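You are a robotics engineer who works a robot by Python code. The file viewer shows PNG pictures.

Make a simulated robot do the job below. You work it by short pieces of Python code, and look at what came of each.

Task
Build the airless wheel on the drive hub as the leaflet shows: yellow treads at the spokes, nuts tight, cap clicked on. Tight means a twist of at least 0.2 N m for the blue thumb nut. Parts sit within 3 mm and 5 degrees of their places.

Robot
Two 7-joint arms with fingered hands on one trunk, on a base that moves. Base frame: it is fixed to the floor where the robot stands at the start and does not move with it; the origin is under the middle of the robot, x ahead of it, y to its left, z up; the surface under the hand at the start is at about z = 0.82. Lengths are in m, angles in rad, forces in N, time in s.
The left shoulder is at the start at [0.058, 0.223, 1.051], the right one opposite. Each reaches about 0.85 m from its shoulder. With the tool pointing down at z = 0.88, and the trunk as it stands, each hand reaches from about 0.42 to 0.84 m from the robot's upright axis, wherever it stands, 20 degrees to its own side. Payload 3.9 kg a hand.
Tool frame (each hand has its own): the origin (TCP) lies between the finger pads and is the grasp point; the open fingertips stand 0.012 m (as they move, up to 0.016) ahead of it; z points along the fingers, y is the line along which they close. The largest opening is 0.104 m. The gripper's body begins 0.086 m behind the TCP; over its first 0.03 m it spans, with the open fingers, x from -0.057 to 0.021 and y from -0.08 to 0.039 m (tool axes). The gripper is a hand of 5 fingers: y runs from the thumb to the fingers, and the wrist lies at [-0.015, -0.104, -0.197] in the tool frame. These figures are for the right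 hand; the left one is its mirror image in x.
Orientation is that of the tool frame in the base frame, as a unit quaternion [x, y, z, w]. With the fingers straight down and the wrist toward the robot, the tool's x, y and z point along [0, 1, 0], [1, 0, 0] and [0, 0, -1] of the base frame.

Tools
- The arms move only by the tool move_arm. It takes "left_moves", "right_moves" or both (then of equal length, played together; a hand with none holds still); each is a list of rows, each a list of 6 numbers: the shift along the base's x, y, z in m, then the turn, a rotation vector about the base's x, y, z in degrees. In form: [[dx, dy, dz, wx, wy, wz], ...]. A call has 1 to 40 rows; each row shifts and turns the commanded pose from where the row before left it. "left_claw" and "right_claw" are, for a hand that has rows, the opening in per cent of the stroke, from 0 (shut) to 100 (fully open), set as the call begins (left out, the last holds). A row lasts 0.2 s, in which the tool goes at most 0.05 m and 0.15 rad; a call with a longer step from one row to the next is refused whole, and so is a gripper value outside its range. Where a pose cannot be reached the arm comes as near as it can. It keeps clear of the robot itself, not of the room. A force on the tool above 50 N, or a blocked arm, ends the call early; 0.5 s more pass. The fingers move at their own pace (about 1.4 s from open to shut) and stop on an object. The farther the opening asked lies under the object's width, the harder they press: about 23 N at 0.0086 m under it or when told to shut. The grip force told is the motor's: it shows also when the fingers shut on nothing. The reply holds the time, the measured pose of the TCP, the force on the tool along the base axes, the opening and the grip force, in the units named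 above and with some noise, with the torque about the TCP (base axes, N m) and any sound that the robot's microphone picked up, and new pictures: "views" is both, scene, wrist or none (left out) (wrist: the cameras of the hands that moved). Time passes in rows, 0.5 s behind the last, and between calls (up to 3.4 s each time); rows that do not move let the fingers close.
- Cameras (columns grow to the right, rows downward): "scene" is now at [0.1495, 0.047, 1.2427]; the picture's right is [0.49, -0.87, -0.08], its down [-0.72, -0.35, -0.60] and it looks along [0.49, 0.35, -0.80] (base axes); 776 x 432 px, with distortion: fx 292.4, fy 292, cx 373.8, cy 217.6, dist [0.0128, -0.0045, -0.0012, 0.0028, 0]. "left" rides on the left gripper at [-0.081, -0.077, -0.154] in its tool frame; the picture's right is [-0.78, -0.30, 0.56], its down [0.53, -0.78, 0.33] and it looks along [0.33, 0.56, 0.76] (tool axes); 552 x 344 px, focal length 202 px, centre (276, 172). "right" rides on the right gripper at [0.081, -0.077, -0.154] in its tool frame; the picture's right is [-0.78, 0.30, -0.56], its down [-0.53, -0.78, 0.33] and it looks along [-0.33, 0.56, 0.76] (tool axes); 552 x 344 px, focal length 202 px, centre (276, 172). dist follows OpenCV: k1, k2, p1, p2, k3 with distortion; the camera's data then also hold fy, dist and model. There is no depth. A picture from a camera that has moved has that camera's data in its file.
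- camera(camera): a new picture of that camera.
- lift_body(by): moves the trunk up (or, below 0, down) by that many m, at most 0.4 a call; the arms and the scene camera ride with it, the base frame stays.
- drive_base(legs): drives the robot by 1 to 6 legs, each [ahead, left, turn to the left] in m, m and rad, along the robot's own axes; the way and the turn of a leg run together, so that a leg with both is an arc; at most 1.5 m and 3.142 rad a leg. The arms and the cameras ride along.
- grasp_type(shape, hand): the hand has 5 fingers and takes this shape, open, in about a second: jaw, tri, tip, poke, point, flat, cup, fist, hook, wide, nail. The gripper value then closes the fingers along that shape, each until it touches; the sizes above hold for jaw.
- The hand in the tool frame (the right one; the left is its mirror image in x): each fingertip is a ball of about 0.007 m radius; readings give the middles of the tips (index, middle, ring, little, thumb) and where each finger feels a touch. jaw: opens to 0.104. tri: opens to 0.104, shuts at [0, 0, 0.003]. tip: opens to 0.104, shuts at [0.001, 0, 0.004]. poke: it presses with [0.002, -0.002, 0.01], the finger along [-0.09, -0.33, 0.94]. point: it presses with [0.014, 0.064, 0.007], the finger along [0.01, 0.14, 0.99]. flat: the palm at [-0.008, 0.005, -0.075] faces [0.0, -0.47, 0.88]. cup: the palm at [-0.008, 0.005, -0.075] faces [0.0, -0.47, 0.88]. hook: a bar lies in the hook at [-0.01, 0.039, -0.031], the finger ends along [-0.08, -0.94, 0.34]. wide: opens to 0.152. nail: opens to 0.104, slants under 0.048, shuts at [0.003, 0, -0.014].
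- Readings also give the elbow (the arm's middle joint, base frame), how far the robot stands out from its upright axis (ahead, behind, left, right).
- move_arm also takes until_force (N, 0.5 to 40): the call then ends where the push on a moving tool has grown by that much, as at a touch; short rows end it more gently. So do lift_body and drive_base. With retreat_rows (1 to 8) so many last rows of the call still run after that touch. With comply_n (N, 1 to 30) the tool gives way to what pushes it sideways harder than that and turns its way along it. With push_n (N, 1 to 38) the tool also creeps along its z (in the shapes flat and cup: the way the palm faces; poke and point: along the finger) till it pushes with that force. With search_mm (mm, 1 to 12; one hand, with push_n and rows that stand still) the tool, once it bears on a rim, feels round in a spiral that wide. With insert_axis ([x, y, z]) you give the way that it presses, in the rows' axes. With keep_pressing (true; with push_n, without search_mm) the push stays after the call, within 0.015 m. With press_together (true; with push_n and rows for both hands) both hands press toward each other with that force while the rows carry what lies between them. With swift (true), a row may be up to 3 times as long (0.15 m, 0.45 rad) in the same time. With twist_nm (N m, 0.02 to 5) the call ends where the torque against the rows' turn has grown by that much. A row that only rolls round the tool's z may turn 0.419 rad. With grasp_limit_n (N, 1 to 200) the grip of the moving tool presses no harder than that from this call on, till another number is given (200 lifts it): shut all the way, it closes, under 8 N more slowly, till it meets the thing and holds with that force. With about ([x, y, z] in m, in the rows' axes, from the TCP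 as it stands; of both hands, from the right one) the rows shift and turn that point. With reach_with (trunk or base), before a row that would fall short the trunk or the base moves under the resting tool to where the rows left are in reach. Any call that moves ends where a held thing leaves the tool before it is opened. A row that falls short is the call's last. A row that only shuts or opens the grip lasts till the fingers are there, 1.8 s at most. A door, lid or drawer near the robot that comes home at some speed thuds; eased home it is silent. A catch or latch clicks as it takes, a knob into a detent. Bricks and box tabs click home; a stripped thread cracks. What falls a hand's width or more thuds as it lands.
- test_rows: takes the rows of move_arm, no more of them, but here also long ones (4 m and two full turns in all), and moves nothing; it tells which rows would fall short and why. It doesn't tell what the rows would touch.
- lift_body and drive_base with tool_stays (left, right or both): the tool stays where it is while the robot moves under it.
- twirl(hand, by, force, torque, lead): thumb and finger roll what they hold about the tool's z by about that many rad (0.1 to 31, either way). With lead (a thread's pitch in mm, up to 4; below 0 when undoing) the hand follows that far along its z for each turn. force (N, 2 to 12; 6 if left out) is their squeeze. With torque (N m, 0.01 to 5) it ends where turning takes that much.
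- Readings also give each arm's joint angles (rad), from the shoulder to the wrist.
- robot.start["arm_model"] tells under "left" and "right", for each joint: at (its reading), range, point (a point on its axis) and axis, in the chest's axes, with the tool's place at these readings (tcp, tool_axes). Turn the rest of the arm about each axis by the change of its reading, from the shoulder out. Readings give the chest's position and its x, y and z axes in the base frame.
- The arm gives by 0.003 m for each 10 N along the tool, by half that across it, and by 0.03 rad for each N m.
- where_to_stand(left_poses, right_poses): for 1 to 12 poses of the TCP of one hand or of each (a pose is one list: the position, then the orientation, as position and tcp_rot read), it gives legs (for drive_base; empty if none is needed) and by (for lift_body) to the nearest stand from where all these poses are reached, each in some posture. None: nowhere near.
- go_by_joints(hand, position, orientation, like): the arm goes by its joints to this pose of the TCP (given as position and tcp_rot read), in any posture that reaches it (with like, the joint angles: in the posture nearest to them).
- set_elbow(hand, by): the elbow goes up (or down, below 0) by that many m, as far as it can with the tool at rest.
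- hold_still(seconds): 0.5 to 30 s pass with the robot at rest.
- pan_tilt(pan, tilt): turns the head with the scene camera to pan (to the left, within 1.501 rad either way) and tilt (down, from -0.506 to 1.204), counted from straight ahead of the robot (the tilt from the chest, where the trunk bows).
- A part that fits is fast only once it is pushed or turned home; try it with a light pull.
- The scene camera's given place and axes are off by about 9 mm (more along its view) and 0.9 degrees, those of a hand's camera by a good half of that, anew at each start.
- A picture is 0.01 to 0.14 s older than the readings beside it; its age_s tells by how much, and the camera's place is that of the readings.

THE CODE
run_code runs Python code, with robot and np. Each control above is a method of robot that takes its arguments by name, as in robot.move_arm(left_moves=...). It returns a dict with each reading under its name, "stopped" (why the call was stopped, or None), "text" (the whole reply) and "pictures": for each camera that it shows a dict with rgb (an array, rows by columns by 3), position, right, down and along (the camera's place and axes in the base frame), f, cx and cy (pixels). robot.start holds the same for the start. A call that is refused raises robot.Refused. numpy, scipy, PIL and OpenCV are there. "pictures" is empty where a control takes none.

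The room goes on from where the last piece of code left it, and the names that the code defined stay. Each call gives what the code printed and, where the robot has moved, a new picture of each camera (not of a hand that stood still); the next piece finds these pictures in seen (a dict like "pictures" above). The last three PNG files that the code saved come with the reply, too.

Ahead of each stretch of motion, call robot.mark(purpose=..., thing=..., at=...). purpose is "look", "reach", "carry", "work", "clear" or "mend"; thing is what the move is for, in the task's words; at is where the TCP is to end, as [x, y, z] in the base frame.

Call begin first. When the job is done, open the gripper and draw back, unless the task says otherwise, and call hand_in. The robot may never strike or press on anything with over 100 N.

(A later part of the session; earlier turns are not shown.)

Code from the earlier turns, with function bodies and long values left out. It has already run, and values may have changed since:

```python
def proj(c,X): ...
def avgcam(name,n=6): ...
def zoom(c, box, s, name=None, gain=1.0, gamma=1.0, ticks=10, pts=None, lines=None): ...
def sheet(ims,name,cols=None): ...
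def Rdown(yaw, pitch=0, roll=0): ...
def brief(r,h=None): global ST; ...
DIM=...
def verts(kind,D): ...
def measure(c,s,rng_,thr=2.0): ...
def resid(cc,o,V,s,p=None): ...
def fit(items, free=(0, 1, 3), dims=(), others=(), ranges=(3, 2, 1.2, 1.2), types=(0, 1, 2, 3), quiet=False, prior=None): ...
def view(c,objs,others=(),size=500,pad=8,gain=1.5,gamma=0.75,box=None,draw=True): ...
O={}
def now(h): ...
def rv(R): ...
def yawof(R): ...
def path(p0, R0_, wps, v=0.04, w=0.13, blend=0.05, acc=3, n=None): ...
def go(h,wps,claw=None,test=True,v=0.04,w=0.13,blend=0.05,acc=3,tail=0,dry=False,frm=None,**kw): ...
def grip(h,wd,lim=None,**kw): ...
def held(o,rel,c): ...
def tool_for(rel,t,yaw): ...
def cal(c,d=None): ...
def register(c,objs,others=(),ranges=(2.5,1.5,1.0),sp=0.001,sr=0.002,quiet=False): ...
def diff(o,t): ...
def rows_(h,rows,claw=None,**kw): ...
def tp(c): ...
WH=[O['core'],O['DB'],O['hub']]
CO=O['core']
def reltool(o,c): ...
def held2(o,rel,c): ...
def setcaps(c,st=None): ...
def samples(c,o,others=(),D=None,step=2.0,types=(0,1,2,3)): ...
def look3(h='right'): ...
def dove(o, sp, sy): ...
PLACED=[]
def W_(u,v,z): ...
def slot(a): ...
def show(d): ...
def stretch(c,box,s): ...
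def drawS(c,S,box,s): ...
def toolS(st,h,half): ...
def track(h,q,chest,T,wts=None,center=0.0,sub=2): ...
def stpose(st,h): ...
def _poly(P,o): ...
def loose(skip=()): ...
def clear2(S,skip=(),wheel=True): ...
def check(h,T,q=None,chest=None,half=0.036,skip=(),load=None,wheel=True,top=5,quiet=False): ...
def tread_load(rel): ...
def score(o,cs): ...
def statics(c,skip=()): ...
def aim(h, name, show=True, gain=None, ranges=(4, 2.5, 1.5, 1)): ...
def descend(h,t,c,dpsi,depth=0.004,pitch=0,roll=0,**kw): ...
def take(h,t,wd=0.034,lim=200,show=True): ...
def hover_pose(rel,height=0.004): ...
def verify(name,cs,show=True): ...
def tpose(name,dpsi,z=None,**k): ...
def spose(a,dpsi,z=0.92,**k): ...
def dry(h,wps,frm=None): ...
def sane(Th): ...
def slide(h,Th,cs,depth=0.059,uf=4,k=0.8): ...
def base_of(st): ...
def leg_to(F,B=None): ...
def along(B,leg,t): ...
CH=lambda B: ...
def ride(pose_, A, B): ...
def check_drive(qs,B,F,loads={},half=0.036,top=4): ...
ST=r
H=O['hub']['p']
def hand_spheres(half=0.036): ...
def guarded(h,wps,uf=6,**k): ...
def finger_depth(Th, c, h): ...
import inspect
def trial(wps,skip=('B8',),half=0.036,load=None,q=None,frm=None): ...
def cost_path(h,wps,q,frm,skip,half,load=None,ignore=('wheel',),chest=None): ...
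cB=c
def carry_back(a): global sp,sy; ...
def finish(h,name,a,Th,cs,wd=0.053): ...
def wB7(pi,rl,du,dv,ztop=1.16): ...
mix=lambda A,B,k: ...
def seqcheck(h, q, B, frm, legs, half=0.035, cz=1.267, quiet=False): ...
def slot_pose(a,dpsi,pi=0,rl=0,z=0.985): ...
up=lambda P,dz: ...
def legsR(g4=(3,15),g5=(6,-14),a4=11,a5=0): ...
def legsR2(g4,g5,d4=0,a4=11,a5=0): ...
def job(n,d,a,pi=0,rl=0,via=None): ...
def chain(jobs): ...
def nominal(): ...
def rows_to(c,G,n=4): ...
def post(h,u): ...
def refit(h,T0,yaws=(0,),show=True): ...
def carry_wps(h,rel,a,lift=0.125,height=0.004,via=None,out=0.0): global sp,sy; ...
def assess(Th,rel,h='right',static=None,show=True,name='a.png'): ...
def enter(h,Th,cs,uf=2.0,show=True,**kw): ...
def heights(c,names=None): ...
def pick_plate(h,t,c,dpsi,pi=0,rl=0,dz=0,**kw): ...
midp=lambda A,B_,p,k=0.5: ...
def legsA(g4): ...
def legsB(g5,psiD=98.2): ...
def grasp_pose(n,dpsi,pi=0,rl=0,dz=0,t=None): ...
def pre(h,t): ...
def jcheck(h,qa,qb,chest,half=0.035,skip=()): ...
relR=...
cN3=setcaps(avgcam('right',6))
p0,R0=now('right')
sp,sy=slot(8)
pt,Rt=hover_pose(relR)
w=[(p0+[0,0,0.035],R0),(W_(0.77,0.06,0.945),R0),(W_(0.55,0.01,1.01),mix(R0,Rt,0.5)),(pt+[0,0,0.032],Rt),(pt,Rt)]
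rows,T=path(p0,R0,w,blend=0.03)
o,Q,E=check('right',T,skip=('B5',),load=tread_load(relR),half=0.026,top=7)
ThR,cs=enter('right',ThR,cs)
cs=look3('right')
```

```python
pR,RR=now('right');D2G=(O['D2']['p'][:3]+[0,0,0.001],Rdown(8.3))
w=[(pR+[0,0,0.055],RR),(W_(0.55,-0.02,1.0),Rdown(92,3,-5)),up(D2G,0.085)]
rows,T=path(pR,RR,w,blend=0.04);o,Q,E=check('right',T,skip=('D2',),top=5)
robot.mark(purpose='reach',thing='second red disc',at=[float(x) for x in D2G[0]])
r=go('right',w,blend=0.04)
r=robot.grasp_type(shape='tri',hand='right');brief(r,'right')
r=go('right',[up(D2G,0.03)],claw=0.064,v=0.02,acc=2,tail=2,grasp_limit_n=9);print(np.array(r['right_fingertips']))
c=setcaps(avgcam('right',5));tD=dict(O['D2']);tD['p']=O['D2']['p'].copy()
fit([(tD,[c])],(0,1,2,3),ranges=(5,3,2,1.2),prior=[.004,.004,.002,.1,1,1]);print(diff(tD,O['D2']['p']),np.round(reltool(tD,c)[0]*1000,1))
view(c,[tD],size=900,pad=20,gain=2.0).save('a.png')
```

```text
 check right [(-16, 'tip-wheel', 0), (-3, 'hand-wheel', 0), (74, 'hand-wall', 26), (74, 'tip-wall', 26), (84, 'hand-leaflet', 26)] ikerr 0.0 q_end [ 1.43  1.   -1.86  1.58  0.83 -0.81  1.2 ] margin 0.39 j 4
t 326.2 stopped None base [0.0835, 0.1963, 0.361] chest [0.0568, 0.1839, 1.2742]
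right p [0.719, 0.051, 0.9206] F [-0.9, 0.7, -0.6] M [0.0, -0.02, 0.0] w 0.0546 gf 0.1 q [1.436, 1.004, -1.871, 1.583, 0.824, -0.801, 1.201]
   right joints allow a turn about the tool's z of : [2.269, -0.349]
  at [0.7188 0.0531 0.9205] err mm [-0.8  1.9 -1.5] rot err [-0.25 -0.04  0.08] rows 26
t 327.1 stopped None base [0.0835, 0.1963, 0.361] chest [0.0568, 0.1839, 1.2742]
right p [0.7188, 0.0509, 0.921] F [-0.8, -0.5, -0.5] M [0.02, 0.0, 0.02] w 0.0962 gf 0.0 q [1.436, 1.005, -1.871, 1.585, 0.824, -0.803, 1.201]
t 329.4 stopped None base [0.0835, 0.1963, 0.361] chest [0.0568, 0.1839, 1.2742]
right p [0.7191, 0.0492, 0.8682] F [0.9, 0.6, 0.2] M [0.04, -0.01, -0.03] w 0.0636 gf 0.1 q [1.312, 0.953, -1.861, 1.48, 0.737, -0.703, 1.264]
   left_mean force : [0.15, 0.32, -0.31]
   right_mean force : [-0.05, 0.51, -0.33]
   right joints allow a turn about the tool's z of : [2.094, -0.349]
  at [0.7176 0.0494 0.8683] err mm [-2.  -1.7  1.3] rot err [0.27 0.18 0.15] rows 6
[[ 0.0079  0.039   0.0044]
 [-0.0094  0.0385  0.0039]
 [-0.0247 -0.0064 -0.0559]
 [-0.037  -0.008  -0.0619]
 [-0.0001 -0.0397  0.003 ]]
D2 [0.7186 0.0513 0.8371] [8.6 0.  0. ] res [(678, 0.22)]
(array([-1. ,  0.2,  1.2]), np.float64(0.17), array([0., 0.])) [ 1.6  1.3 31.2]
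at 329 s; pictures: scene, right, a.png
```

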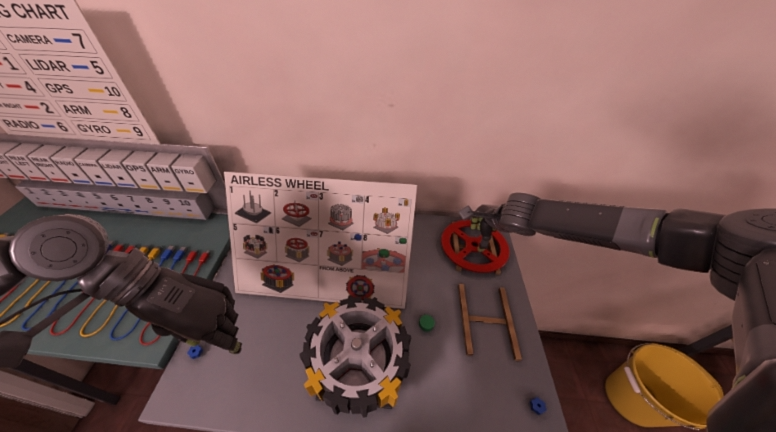

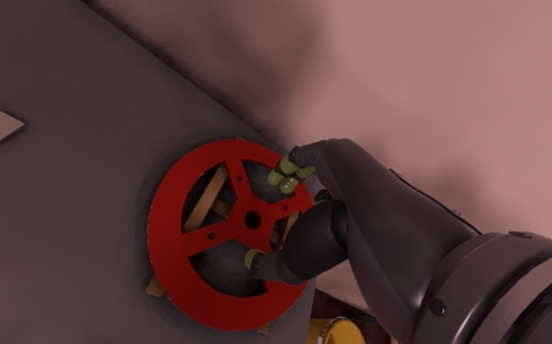

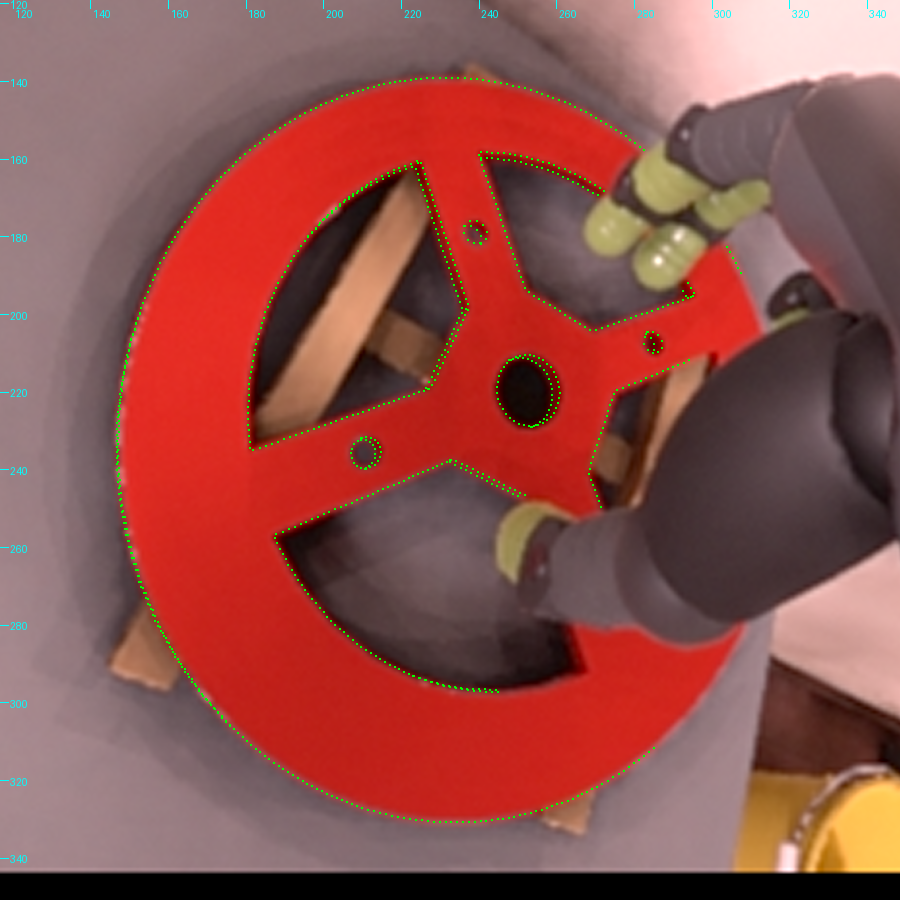

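```python
G=(tD['p'][:3]+[0,0,0.001],Rdown(np.degrees(tD['p'][3])))
r=rows_('right',rows_to(c,G),until_force=5)
def seedisc(tD,show=True,free=(0,1,2,3)):
    c=setcaps(avgcam('right',5));u=dict(tD);u['p']=tD['p'].copy()
    fit([(u,[c])],free,ranges=(4,2.5,1.5,1.2),prior=[.004,.004,.003,.1,.1,.1]);rel=reltool(u,c)
    print('disc in tool',np.round(rel[0]*1000,1),'normal in tool (deg)',np.round(np.degrees(rel[1][:2,2]),1),'yaw-hand',round((np.degrees(u['p'][3])-yawof(tp(c)[1])+45)%90-45,1))
    if show:view(c,[u],size=800,pad=20,gain=2.0).save('a.png')
    return u,rel,c
uD,relD,c=seedisc(tD)
```

```text
t 331.0 stopped None base [0.0835, 0.1963, 0.361] chest [0.0568, 0.1839, 1.2742]
right p [0.7194, 0.0507, 0.8379] F [0.1, -0.3, 0.8] M [0.01, -0.06, 0.02] w 0.0635 gf 0.0 q [1.241, 0.911, -1.848, 1.412, 0.665, -0.667, 1.312]
   right joints allow a turn about the tool's z of : [1.92, -0.349]
  at [0.7202 0.0502 0.8376] yaw 8.4 tilt [-0.17 -0.44]
D2 [0.7202 0.051  0.8355] [8.47 0.   0.  ] res [(691, 0.24)]
disc in tool [0.9 0.1 2.1] normal in tool (deg) [-0.2  0.4] yaw-hand 0.1
at 331 s; pictures: scene, right, a.png
```

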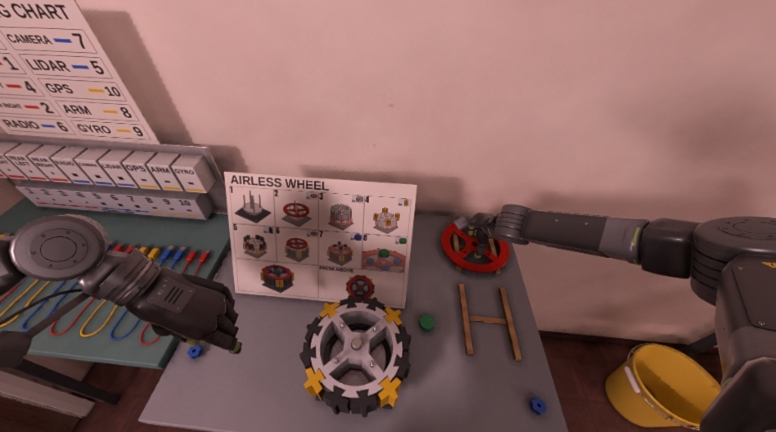

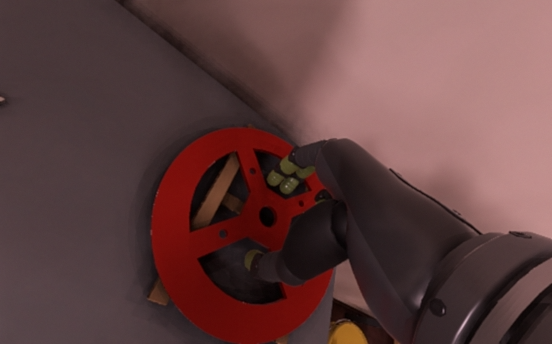

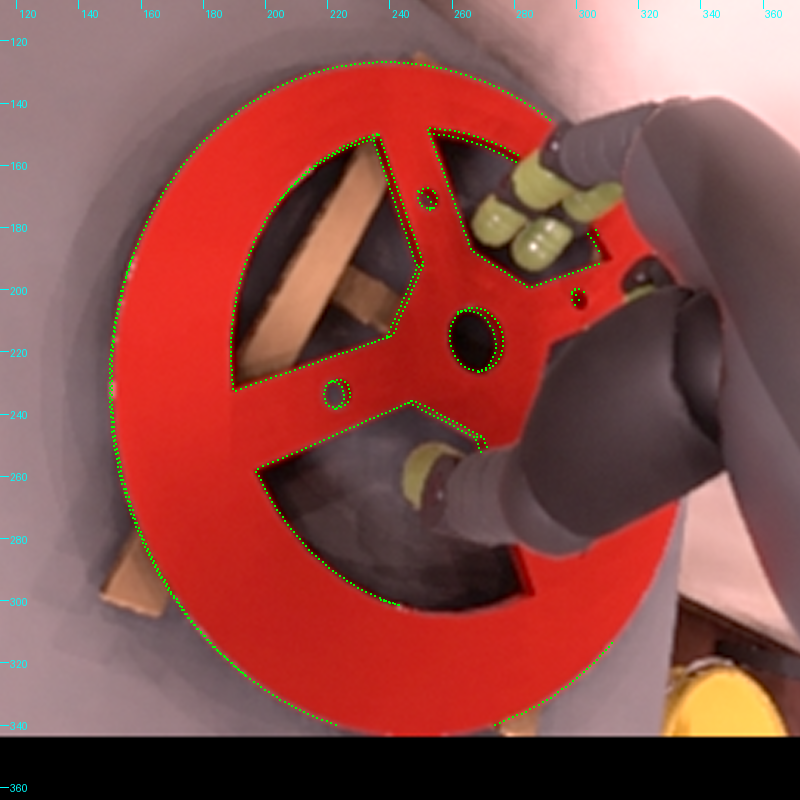

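```python
r=rows_('right',[[0,0,-0.0007,0,0,0]]+[[0]*6]*5,claw=0.0397,grasp_limit_n=9);print(np.array(r['right_fingertips'])[[0,1,4]])
uD,relD,c=seedisc(uD,free=(0,1,2,3,4,5))
```

```text
t 332.9 stopped None base [0.0835, 0.1963, 0.361] chest [0.0569, 0.184, 1.2742]
right p [0.721, 0.0504, 0.8384] F [-0.1, 0.4, 0.6] M [0.02, 0.0, 0.03] w 0.0434 gf 8.9 q [1.237, 0.908, -1.848, 1.408, 0.665, -0.663, 1.312]
   left_mean force : [0.27, 0.22, -0.07]
   right_mean force : [0.51, -0.11, 0.46]
   right_touch : [[0.0102, 0.025, 0.0039], [-0.0123, 0.0259, 0.004], None, None, [0.0009, -0.0243, 0.0033]]
   right joints allow a turn about the tool's z of : [1.92, -0.349]
  at [0.7204 0.0519 0.8381] yaw 8.6 tilt [-0.13 -0.39]
[[ 0.0078  0.0289  0.0047]
 [-0.0084  0.0287  0.0036]
 [-0.0006 -0.0287  0.0036]]
D2 [0.7226 0.0526 0.8371] [ 7.16  0.3  -0.16] res [(683, 0.21)]
disc in tool [0.4 2.3 1. ] normal in tool (deg) [-0.5  0.2] yaw-hand -1.4
at 333 s; pictures: scene, right, a.png
```

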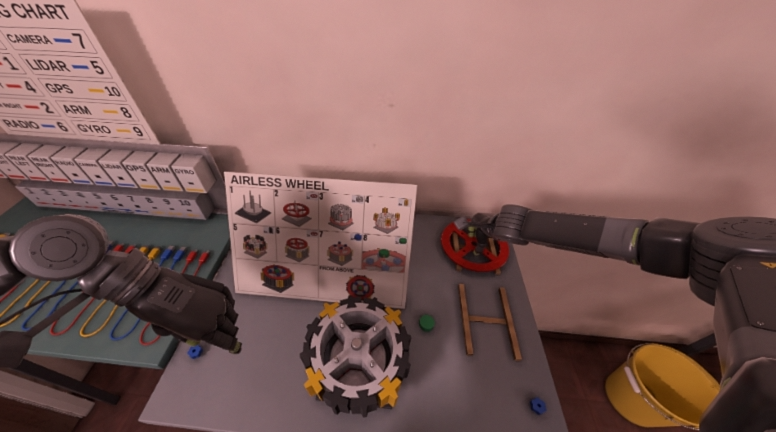

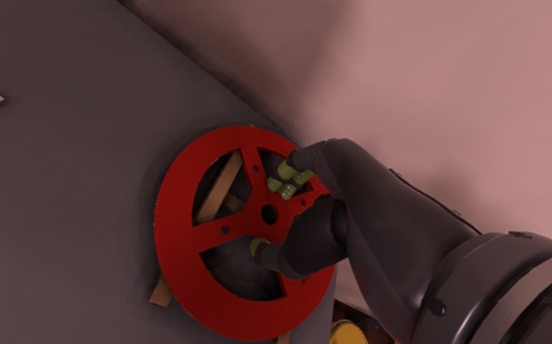

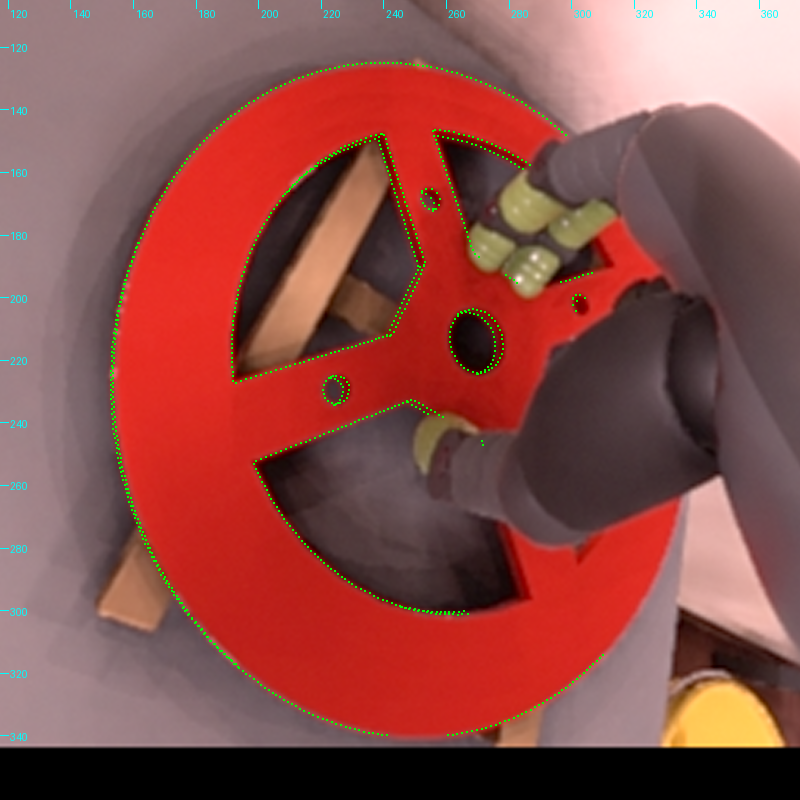

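```python
def disc_load(rel):
    t=np.linspace(0,2*np.pi,24,endpoint=False);S=np.c_[0.088*np.cos(t),0.088*np.sin(t),0*t-0.002];return np.c_[S@rel[1].T+rel[0],0*t+0.004]
def disc_target(rel,ztop,yaw=None): return tool_for(rel,[H[0]*0.5+CO['p'][0]*0.5,H[1]*0.5+CO['p'][1]*0.5,ztop],(yaw or 8.2)+90)
p0,R0=now('right');pt,Rt=disc_target(relD,0.9565)
w=[(p0+[0,0,0.10],R0),(W_(0.52,-0.02,0.99),mix(R0,Rt,0.65)),(pt+[0,0,0.028],Rt),(pt,Rt)]
rows,T=path(p0,R0,w,blend=0.03);o,Q,E=check('right',T,skip=('D2',),load=disc_load(relD),half=0.03,top=7);dry('right',w)
robot.mark(purpose='carry',thing='second red disc',at=[float(x) for x in pt-[0,0,0.028]])
r=go('right',[(p0+[0,0,0.03],R0)],v=0.012,acc=2);print(r['right_touch'])
uD=held(uD,relD,setcaps(avgcam('right',1)));uD,relD,c=seedisc(uD,free=(0,1,2,3,4,5))
```

```text
check right [(1, 'tip-wheel', 21), (5, 'load-wheel', 21), (6, 'tip-table', 0), (20, 'hand-wheel', 21), (25, 'hand-table', 0), (35, 'load-wall', 2), (49, 'load-leaflet', 14)] ikerr 0.0 q_end [ 1.42  0.65 -1.88  2.27  0.94 -0.74  0.44] margin 0.16 j 4
every row is in reach
t 334.1 stopped None base [0.0835, 0.1963, 0.361] chest [0.0571, 0.1847, 1.2728]
right p [0.7214, 0.0506, 0.867] F [0.8, -0.5, -2.4] M [0.0, 0.0, -0.05] w 0.0429 gf 9.3 q [1.326, 0.944, -1.881, 1.478, 0.721, -0.707, 1.285]
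   right_touch : [[0.0105, 0.0248, 0.0045], [-0.0113, 0.0248, 0.0044], None, None, [0.0022, -0.0245, 0.0035]]
   right joints allow a turn about the tool's z of : [2.094, -0.349]
  at [0.7223 0.0509 0.8669] err mm [ 1.9 -1.  -1.2] rot err [-0.04 -0.09 -0.16] rows 4
[[0.0105, 0.0248, 0.0045], [-0.0113, 0.0248, 0.0044], None, None, [0.0022, -0.0245, 0.0035]]
D2 [0.7246 0.052  0.865 ] [ 6.02 -0.7  -0.4 ] res [(650, 0.21)]
disc in tool [0.8 2.4 1.9] normal in tool (deg) [0.5 0.2] yaw-hand -2.4
at 334 s; pictures: scene, right, a.png
```

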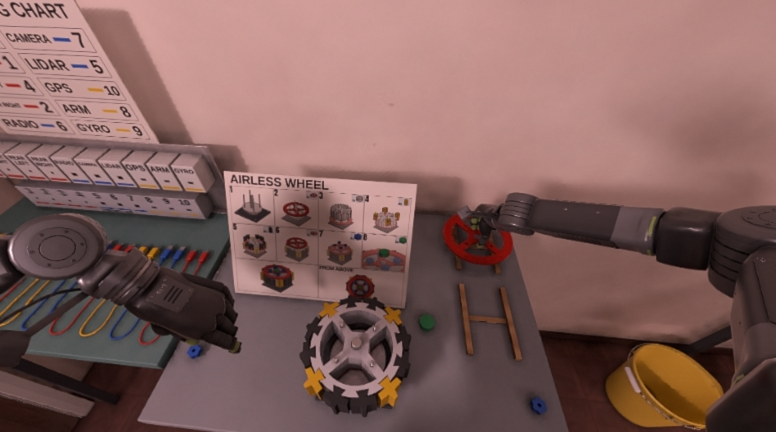

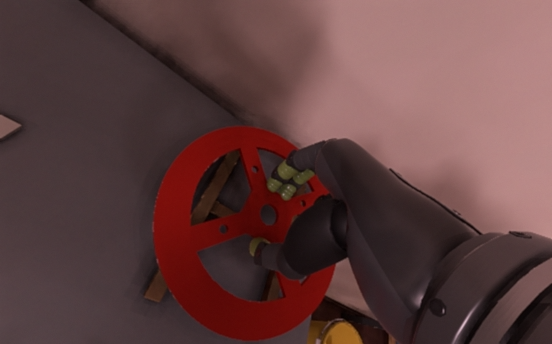

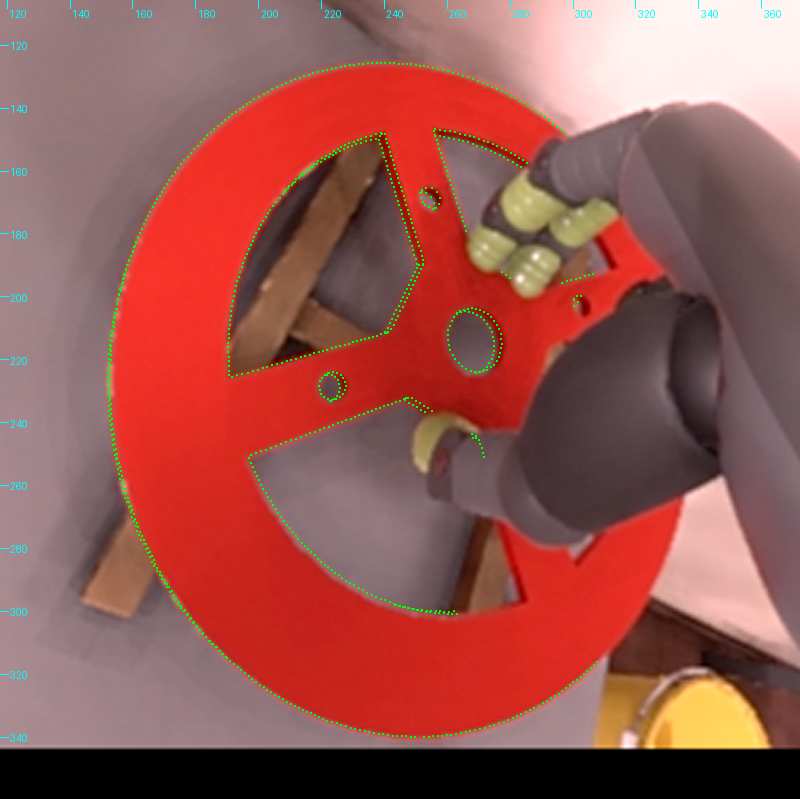

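```python
p0,R0=now('right');pt,Rt=disc_target(relD,0.9565)
w=[(p0+[0,0,0.07],R0),(W_(0.52,-0.02,0.99),mix(R0,Rt,0.65)),(pt+[0,0,0.028],Rt),(pt,Rt)]
r=go('right',w,blend=0.03,v=0.03,w=0.11,tail=1)
def assess_disc(uD,rel,show=True):
    cs=look3('right');c=cs[0];c['dv']=np.zeros(6);u=dict(uD);u['p']=uD['p'].copy();held2(u,rel,c);st=WH+PLACED
    fit([(u,[c])],(0,1,2,3,4,5),ranges=(3,2,1.2),quiet=True,prior=[.002,.002,.002,.08,.04,.04]);rel=reltool(u,c)
    for k in cs:
        register(k,st,[u],ranges=(5,3.5,2.5,1.5,1),sp=0.002,sr=0.003,quiet=k is not c)
        if k is c:held2(u,rel,c)
    def rep(l):print(l,'centre off mm',np.round((u['p'][:2]-(H[:2]+CO['p'][:2])/2)*1000,2),'top z',round(u['p'][2],4),'yaw-hub',round((np.degrees(u['p'][3])-8.2+45)%90-45,2),'tilt',np.round(np.degrees(u['p'][4:]),2))
    fit([(u,[c])],(0,1,2,3,4,5),others=st,ranges=(2,1.2,1),quiet=True,prior=[.002,.002,.002,.08,.04,.04]);rep('own')
    fit([(u,cs)],(0,1,2,3,4,5),others=st,ranges=(2,1.2,1),prior=[.002,.002,.002,.08,.04,.04]);rep('all')
    if show:sheet([view(k,[u,O['hub']],st,size=s_,pad=6,gain=2.0) for k,s_ in zip(cs,(800,500,500))],'a.png')
    return u,cs
uD,cs=assess_disc(uD,relD)
```

```text
t 340.5 stopped None base [0.0835, 0.1963, 0.361] chest [0.0567, 0.185, 1.2696]
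right p [0.3426, 0.2823, 0.9583] F [-0.3, 0.0, -2.5] M [-0.04, -0.02, 0.02] w 0.0427 gf 8.2 q [1.464, 0.653, -1.901, 2.265, 1.016, -0.71, 0.396]
   right_touch : [[0.0126, 0.0258, 0.0046], [-0.0116, 0.0252, 0.0048], None, None, [0.0021, -0.0235, 0.0029]]
   right joints allow a turn about the tool's z of : [2.269, -3.491]
  at [0.342  0.2819 0.9578] err mm [-1.5  0.2 -0.5] rot err [-0.33  0.21  0.04] rows 26
reg right shift(base) mm [-2.1 -3.9  1.3] rot [ 0.47 -0.23 -0.3 ] [('core', 242, 0.27), ('DB', 96, 0.3), ('hub', 48, 0.15), ('Y1', 8, 0.45), ('Y3', 6, 0.39), ('Y2', 76, 0.25), ('Y4', 6, 0.44), ('B8', 23, 0.4), ('B7', 4, 0.38), ('B6', 14, 0.52), ('B2', 44, 0.7), ('B3', 13, 0.24), ('B5', 67, 0.34)]
own centre off mm [-3.03 -3.56] top z 0.9569 yaw-hub -1.5 tilt [0.6  0.76]
D2 [0.3392 0.2804 0.9568] [96.71  0.21  1.15] res [(685, 0.28), (415, 0.27), (208, 0.21)]
all centre off mm [-2.99 -3.57] top z 0.9568 yaw-hub -1.49 tilt [0.21 1.15]
at 341 s; pictures: scene, right
```

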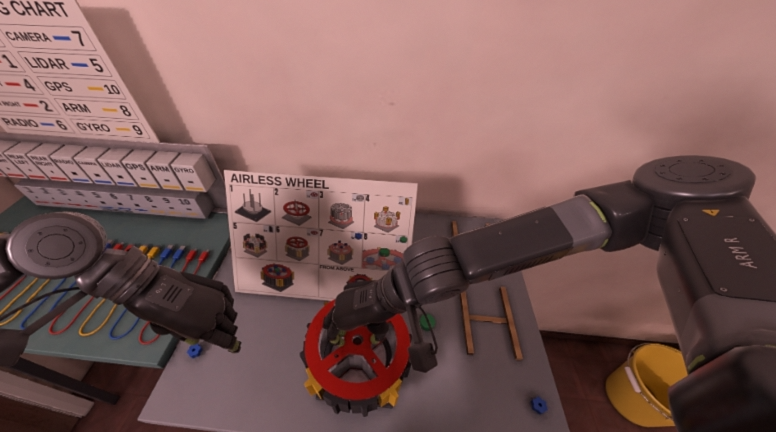

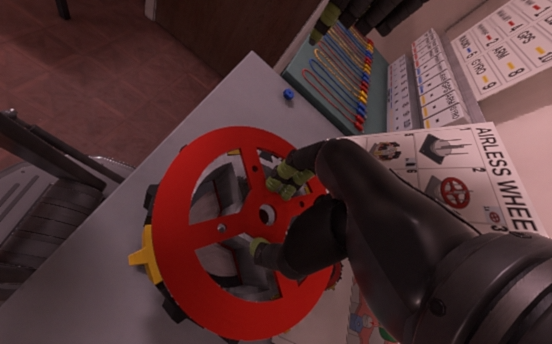

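```python
ims=[view(k,[uD,O['hub']],WH+PLACED,size=620,pad=6,gain=2.0) for k in cs]
sheet(ims,'d.png')
```

```text
at 341 s; pictures: d.png
```

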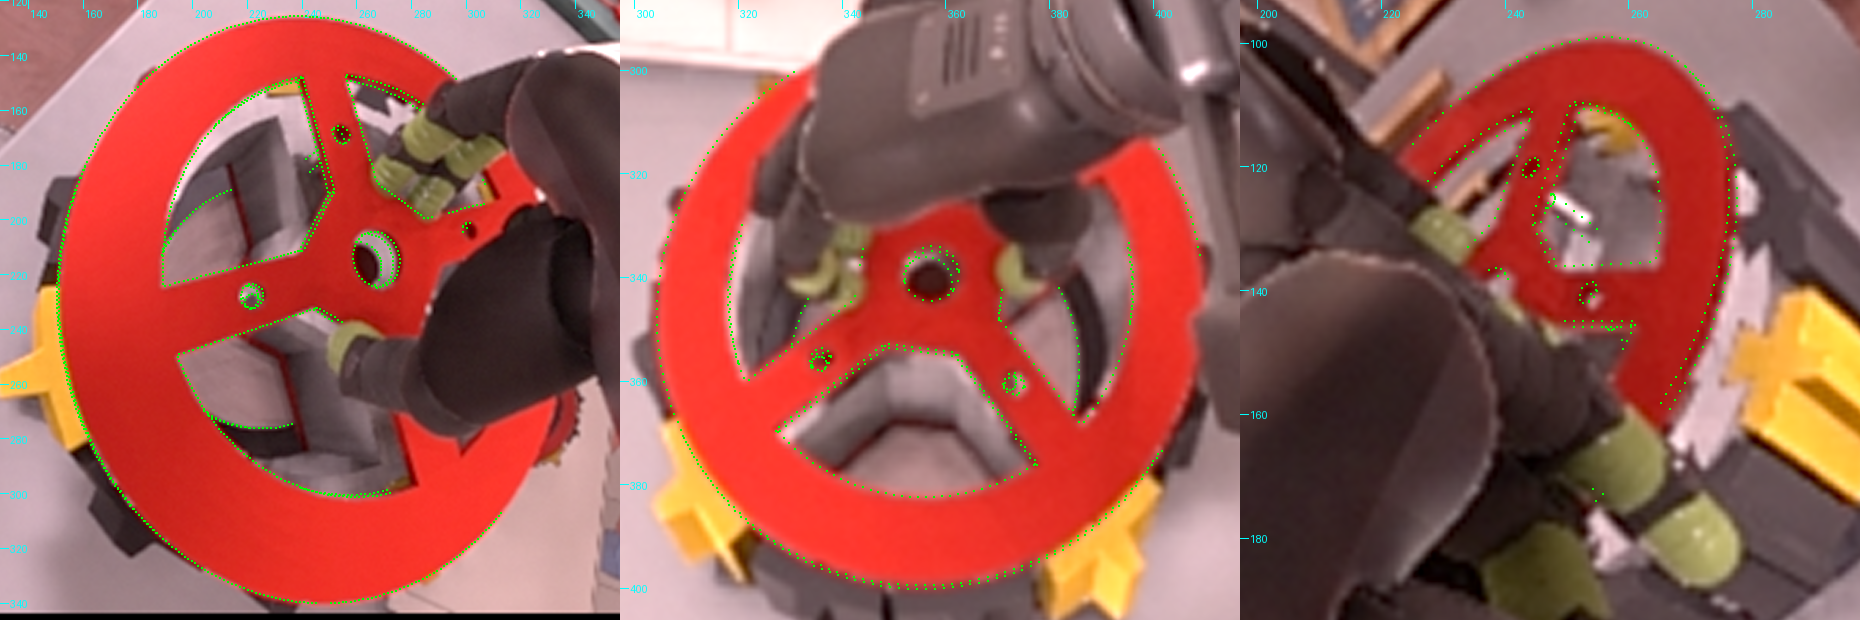

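```python
def disc_row(u,c,ztop,k=1.0):
    rel=reltool(u,c);p,R=tp(c);pt,Rt=disc_target(rel,ztop,8.3);return np.r_[pt-p,np.degrees(rv(Rt@R.T))],rel
row,relD=disc_row(uD,cs[0],0.952);print(row)
r=rows_('right',[row*0.5,row*0.5,[0]*6])
uD,cs=assess_disc(uD,relD)
```

```text
[ 0.003   0.0036 -0.0048 -0.1905 -1.1556  1.5891]
t 341.7 stopped None base [0.0835, 0.1963, 0.361] chest [0.0567, 0.185, 1.2696]
right p [0.3447, 0.286, 0.9546] F [-0.6, 0.3, -1.9] M [-0.02, -0.02, 0.03] w 0.0429 gf 8.7 q [1.466, 0.634, -1.909, 2.248, 1.011, -0.707, 0.367]
   right_touch : [[0.0116, 0.0261, 0.0036], [-0.0125, 0.025, 0.004], None, None, [0.0009, -0.0231, 0.0027]]
   right joints allow a turn about the tool's z of : [2.269, -3.491]
  at [0.3442 0.2856 0.9535] yaw 102.3 tilt [-0.24 -0.66]
reg right shift(base) mm [-0.4 -2.7  1.8] rot [ 0.1   0.02 -0.31] [('core', 209, 0.24), ('DB', 79, 0.22), ('hub', 39, 0.25), ('Y1', 13, 0.35), ('Y3', 10, 0.43), ('Y2', 72, 0.24), ('Y4', 7, 0.19), ('B8', 23, 0.28), ('B7', 2, 0.18), ('B6', 26, 0.49), ('B2', 49, 0.5), ('B3', 16, 0.38), ('B5', 40, 0.3)]
own centre off mm [0.22 0.26] top z 0.9528 yaw-hub 0.11 tilt [-0.19 -0.88]
D2 [0.3424 0.2842 0.9527] [98.31 -0.25 -0.87] res [(681, 0.3), (405, 0.27), (198, 0.21)]
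all centre off mm [0.22 0.25] top z 0.9527 yaw-hub 0.11 tilt [-0.25 -0.87]
at 342 s; pictures: scene, right
```

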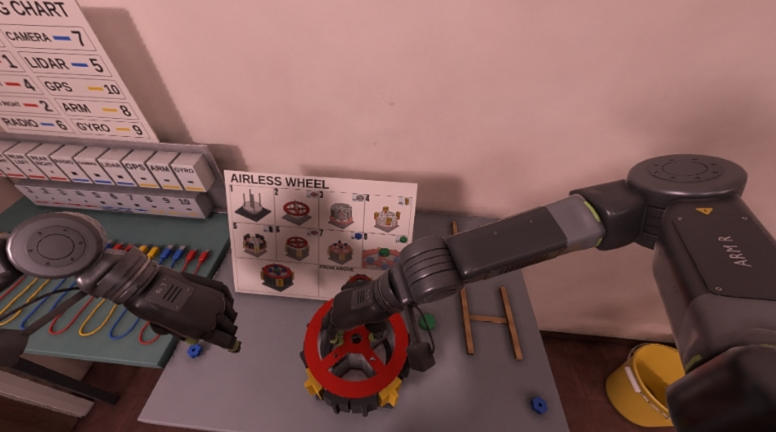

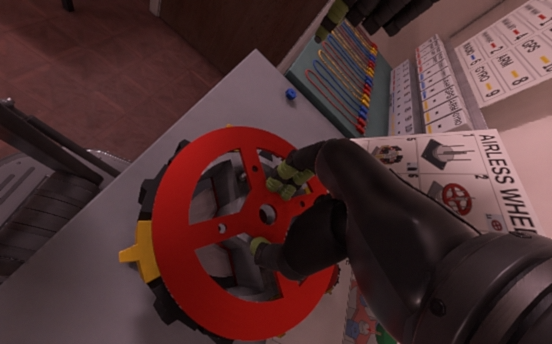

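```python
src=inspect.getsource(assess_disc).replace('(800,500,500)','(620,620,620)');exec(src)
row,relD=disc_row(uD,cs[0],0.951);row[3:]*=0.6
r=rows_('right',[row]+[[0,0,-0.0015,0,0,0]]*4+[[0,0,-0.002,0,0,0]]*9,until_force=2.5)
uD,cs=assess_disc(uD,relD)
```

```text
t 345.1 stopped stopped in row 14 (right hand): the force on the tool changed by as much as was asked; the commanded pose now lies on the row's line, as far along as the tool got base [0.0835, 0.1963, 0.361] chest [0.0566, 0.1852, 1.2696]
right p [0.3447, 0.284, 0.9315] F [0.0, -0.7, -1.0] M [0.04, 0.03, 0.03] w 0.0429 gf 8.2 q [1.407, 0.634, -1.927, 2.21, 0.963, -0.675, 0.351]
   right_touch : [[0.0119, 0.0246, 0.0041], [-0.0123, 0.025, 0.004], None, None, [0.0015, -0.0231, 0.003]]
   right joints allow a turn about the tool's z of : [2.269, -3.491]
   stopped in row 14 (right hand) : the force on the tool changed by as much as was asked; the commanded pose now lies on the row's line, as far along as the tool got
  at [0.3444 0.2841 0.9301] yaw 102.3 tilt [-0.09 -0.  ]
reg right shift(base) mm [-1.2 -1.5  1.3] rot [ 0.04 -0.2  -0.34] [('core', 171, 0.3), ('DB', 82, 0.18), ('hub', 121, 0.29), ('Y1', 35, 0.54), ('Y3', 27, 0.3), ('Y2', 95, 0.26), ('B8', 25, 0.59), ('B6', 32, 0.33), ('B2', 51, 0.41), ('B3', 4, 0.23), ('B5', 43, 0.28)]
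own centre off mm [ 0.03 -0.48] top z 0.9297 yaw-hub 0.18 tilt [-0.15 -0.1 ]
D2 [0.3423 0.2834 0.9296] [98.22  0.41 -0.44] res [(640, 0.28), (345, 0.29), (185, 0.29)]
all centre off mm [ 0.12 -0.53] top z 0.9296 yaw-hub 0.02 tilt [ 0.41 -0.44]
at 345 s; pictures: scene, right, a.png
```

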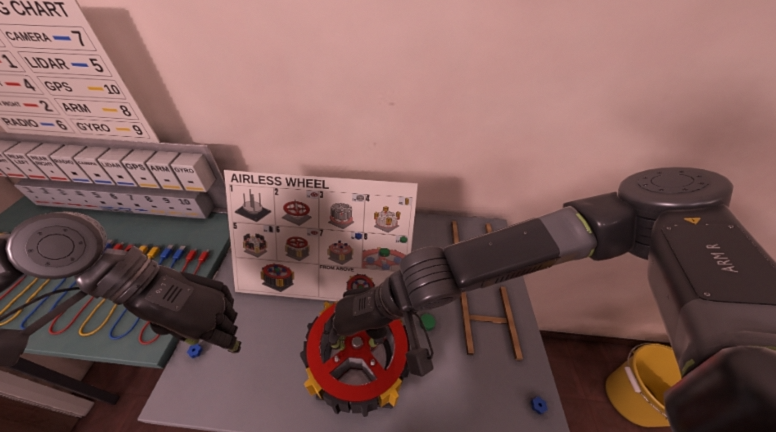

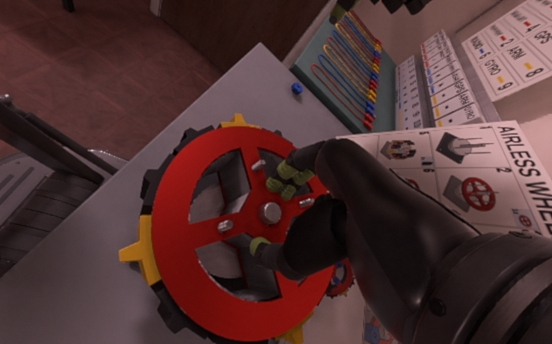

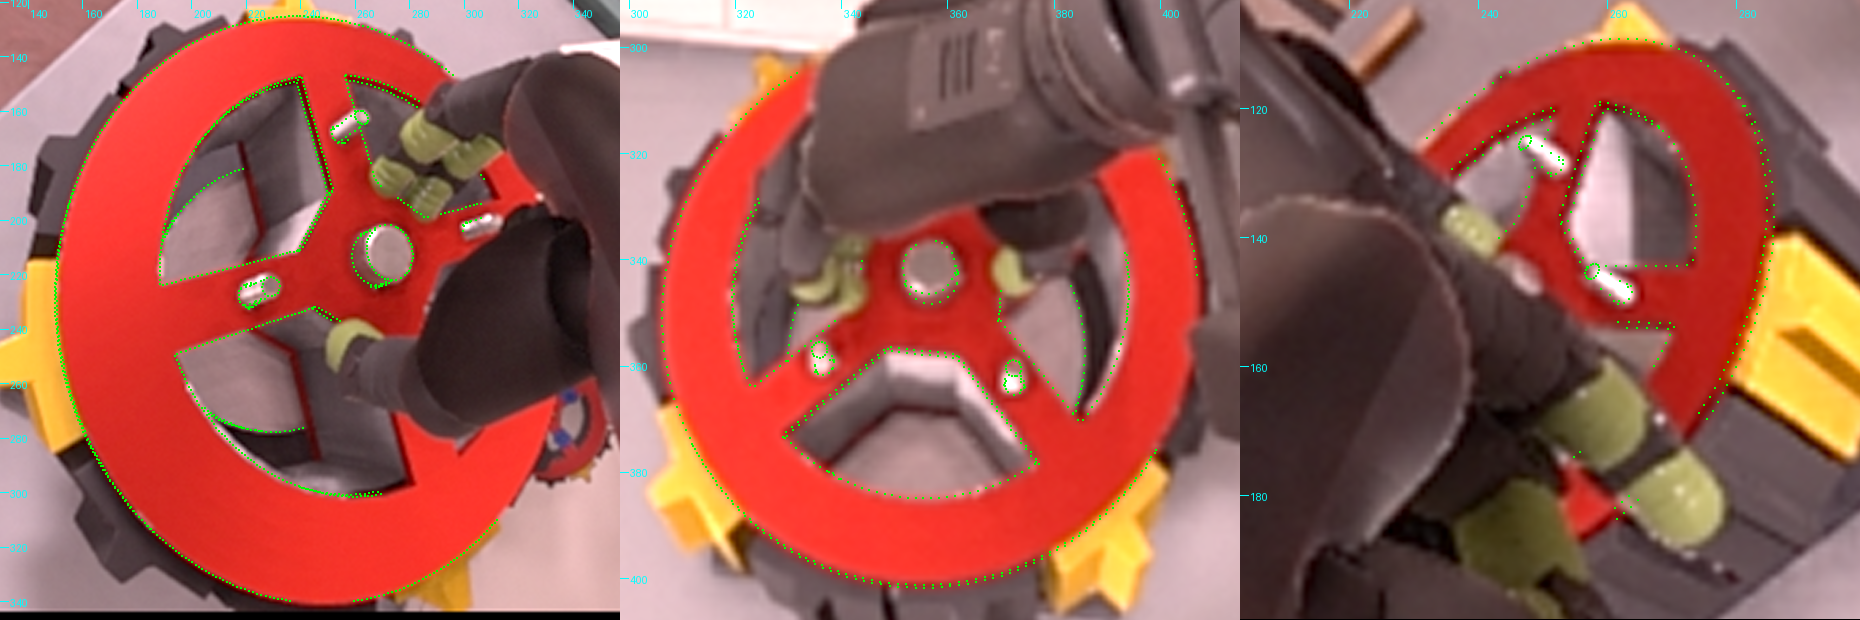

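```python
p,R=now('right');robot.mark(purpose='clear',thing='second red disc',at=[float(x) for x in p+[0,0,0.06]])
r=grip('right',0.057)
uD,cs=assess_disc(uD,relD,show=False)
ims=[]
for c,n in ((cN3,'N3'),(cB,'N4'),(cB,'N3'),(cs[2],'N2')):
    u=proj(cal(c),O[n]['p'][:3]-[0,0,0.006]);ims.append(zoom(c,(u[0]-18,u[1]-18,u[0]+18,u[1]+18),12,None,3.0,0.75,0))
sheet(ims,'a.png')
```

```text
t 346.6 stopped None base [0.0835, 0.1963, 0.361] chest [0.0566, 0.1851, 1.2696]
right p [0.3446, 0.2839, 0.9319] F [-0.5, 0.3, 0.7] M [0.02, 0.0, -0.01] w 0.0562 gf 0.0 q [1.407, 0.634, -1.927, 2.21, 0.965, -0.675, 0.351]
   left_mean force : [-0.14, 0.03, 0.24]
   right_mean force : [0.17, 0.01, -0.17]
   right joints allow a turn about the tool's z of : [2.269, -3.491]
[[ 0.0088  0.0355  0.0041]
 [-0.0082  0.0362  0.0044]
 [ 0.     -0.0354  0.003 ]]
reg right shift(base) mm [-1.4 -1.4  1.3] rot [-0.01 -0.28 -0.31] [('core', 168, 0.3), ('DB', 84, 0.18), ('hub', 117, 0.32), ('Y1', 34, 0.42), ('Y3', 28, 0.26), ('Y2', 93, 0.25), ('B8', 26, 0.56), ('B6', 26, 0.34), ('B2', 55, 0.37), ('B3', 3, 0.4), ('B5', 48, 0.39)]
own centre off mm [-0.06 -0.63] top z 0.9299 yaw-hub 0.16 tilt [-0.05 -0.28]
D2 [0.3422 0.2833 0.9298] [98.18  0.33 -0.5 ] res [(672, 0.26), (352, 0.29), (193, 0.35)]
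all centre off mm [ 0.04 -0.66] top z 0.9298 yaw-hub -0.02 tilt [ 0.33 -0.5 ]
at 347 s; pictures: scene, right, a.png
```

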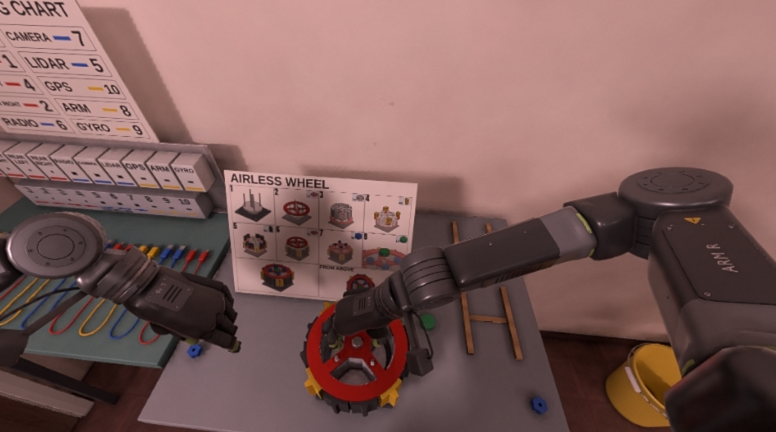

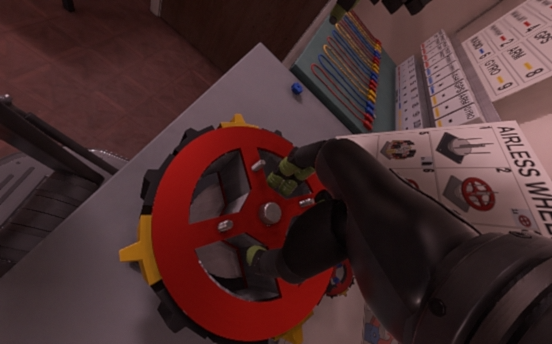

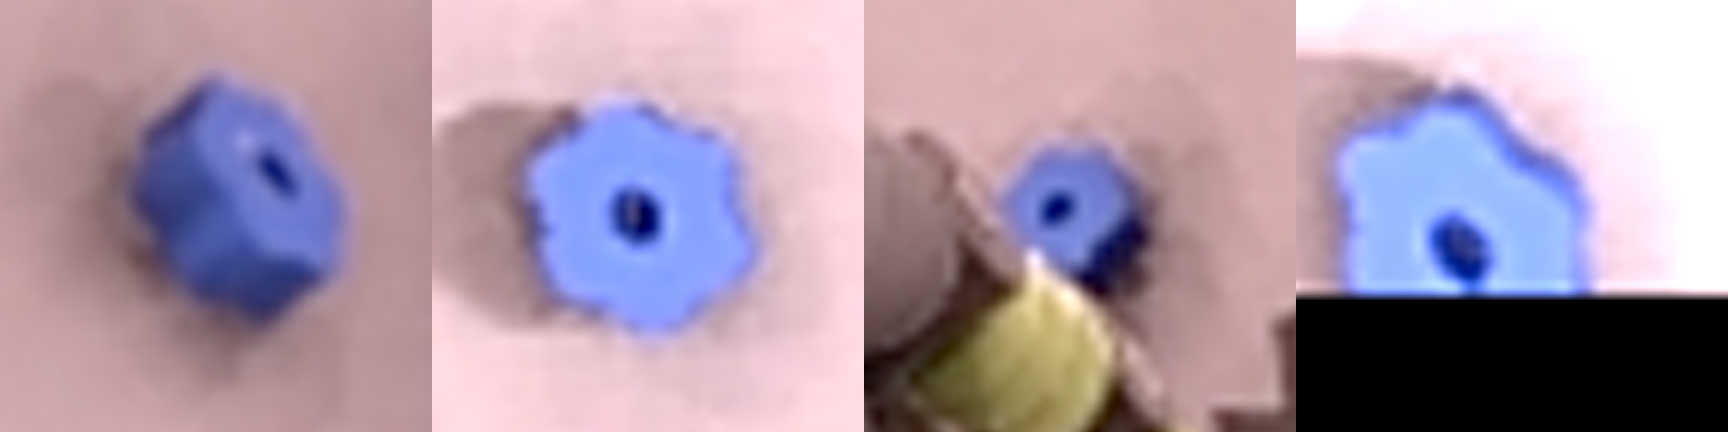

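```python
DT=dict(name='DT',kind='disc',p=np.array([0.3422,0.2837,0.9296,np.radians(8.3),0,0]));O['DT']=DT;DT['done']=True;O['D2']['done']=True
WH2=WH+[DT]
DIM['nH']=0.0145
for n in ('N1','N2','N3','N4'):O[n]['p'][2]=0.8345
pR,RR=now('right');GN=(O['N1']['p'][:3]*[1,1,0]+[0,0,0.8325],Rdown(140))
w=[(pR+[0,0,0.05],RR),(np.array([0.36,0.10,0.985]),Rdown(120)),up(GN,0.07)]
rows,T=path(pR,RR,w+[GN],blend=0.03);o,Q,E=check('right',T,skip=('N1',),top=5);dry('right',w+[GN])
robot.mark(purpose='reach',thing='blue thumb nut',at=[float(x) for x in GN[0]])
r=go('right',w,blend=0.03)
r=robot.grasp_type(shape='tip',hand='right');brief(r,'right')
r=go('right',[up(GN,0.032)],claw=0.038,v=0.012,acc=2,tail=2,grasp_limit_n=6)
def aim_round(h,name,t0=None,show=True,dims=(),yaws=(0,20,40),oth=()):
    c=setcaps(avgcam(h,5));best=[]
    for y_ in yaws:
        t=dict(t0 or O[name]);t['p']=(t0 or O[name])['p'].copy();t['p'][3]+=np.radians(y_)
        fit([(t,[c])],(0,1),ranges=(7,4),prior=[.005,.005,.0004,.5,1,1],quiet=True,others=oth)
        fit([(t,[c])],(0,1,2,3) if t['kind']=='nut' else (0,1,2),ranges=(2.5,1.5,1,1),prior=[.005,.005,.0005,.5,1,1],quiet=True,others=oth)
        s=measure(c,samples(c,t,oth),1.0);k=s['g']>0.3;best.append((np.mean(np.minimum(np.abs(resid(cal(c),t,verts(t['kind'],DIM),s)),0.8)*k+0.8*~k),t))
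    best.sort(key=lambda x:x[0]);t=best[0][1]
    if dims:fit([(t,[c])],(0,1,3),dims=dims,ranges=(1.5,1,1))
    print('  ',name,np.round(t['p'][:3],4),'lobe yaw',round(np.degrees(t['p'][3])%60,1),'score',[round(b[0],2) for b in best],'in tool',np.round(reltool(t,c)[0]*1000,1))
    if show:view(c,[t],oth,size=700,pad=25,gain=2.6).save('a.png')
    return t,c
tN,c=aim_round('right','N1')
```

```text
check right [(-25, 'tip-wheel', 0), (-5, 'hand-wheel', 0), (1, 'tip-table', 15), (20, 'hand-table', 15), (140, 'arm-wheel', 0)] ikerr 0.0 q_end [ 1.45  1.47 -2.34  2.    1.97 -0.85 -1.98] margin 0.11 j 4
every row is in reach
t 350.4 stopped None base [0.0835, 0.1963, 0.361] chest [0.0566, 0.1826, 1.2718]
right p [0.35, -0.0667, 0.9022] F [0.4, -0.1, -0.1] M [-0.02, 0.0, 0.04] w 0.0564 gf 0.1 q [1.454, 1.641, -2.112, 2.145, 1.923, -1.091, -1.85]
   right joints allow a turn about the tool's z of : [1.222, -2.269]
  at [ 0.3483 -0.0671  0.901 ] err mm [-0.3  0.8 -1.5] rot err [-0.05  0.09 -0.22] rows 13
t 351.3 stopped None base [0.0835, 0.1963, 0.361] chest [0.0566, 0.1826, 1.2718]
right p [0.3499, -0.0667, 0.9022] F [0.6, -0.6, 0.1] M [-0.01, -0.01, -0.04] w 0.0979 gf 0.0 q [1.454, 1.641, -2.112, 2.145, 1.923, -1.091, -1.85]
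t 354.3 stopped None base [0.0835, 0.1963, 0.361] chest [0.0567, 0.1827, 1.2719]
right p [0.3483, -0.0661, 0.8665] F [-0.3, 0.5, 0.1] M [-0.04, 0.01, 0.02] w 0.037 gf 0.0 q [1.382, 1.562, -2.164, 2.07, 1.93, -0.972, -1.911]
   left_mean force : [0.01, -0.07, 0.35]
   right_mean force : [-0.05, -0.17, -0.26]
   right joints allow a turn about the tool's z of : [1.047, -2.793]
  at [ 0.3502 -0.0682  0.8649] err mm [ 1.6 -0.3  0.4] rot err [-0.06 -0.05 -0.22] rows 7
   N1 [ 0.35   -0.063   0.8274] lobe yaw 8.4 score [np.float64(0.29), np.float64(0.29), np.float64(0.29)] in tool [-3.8  3.5 37.5]
at 354 s; pictures: scene, right, a.png
```

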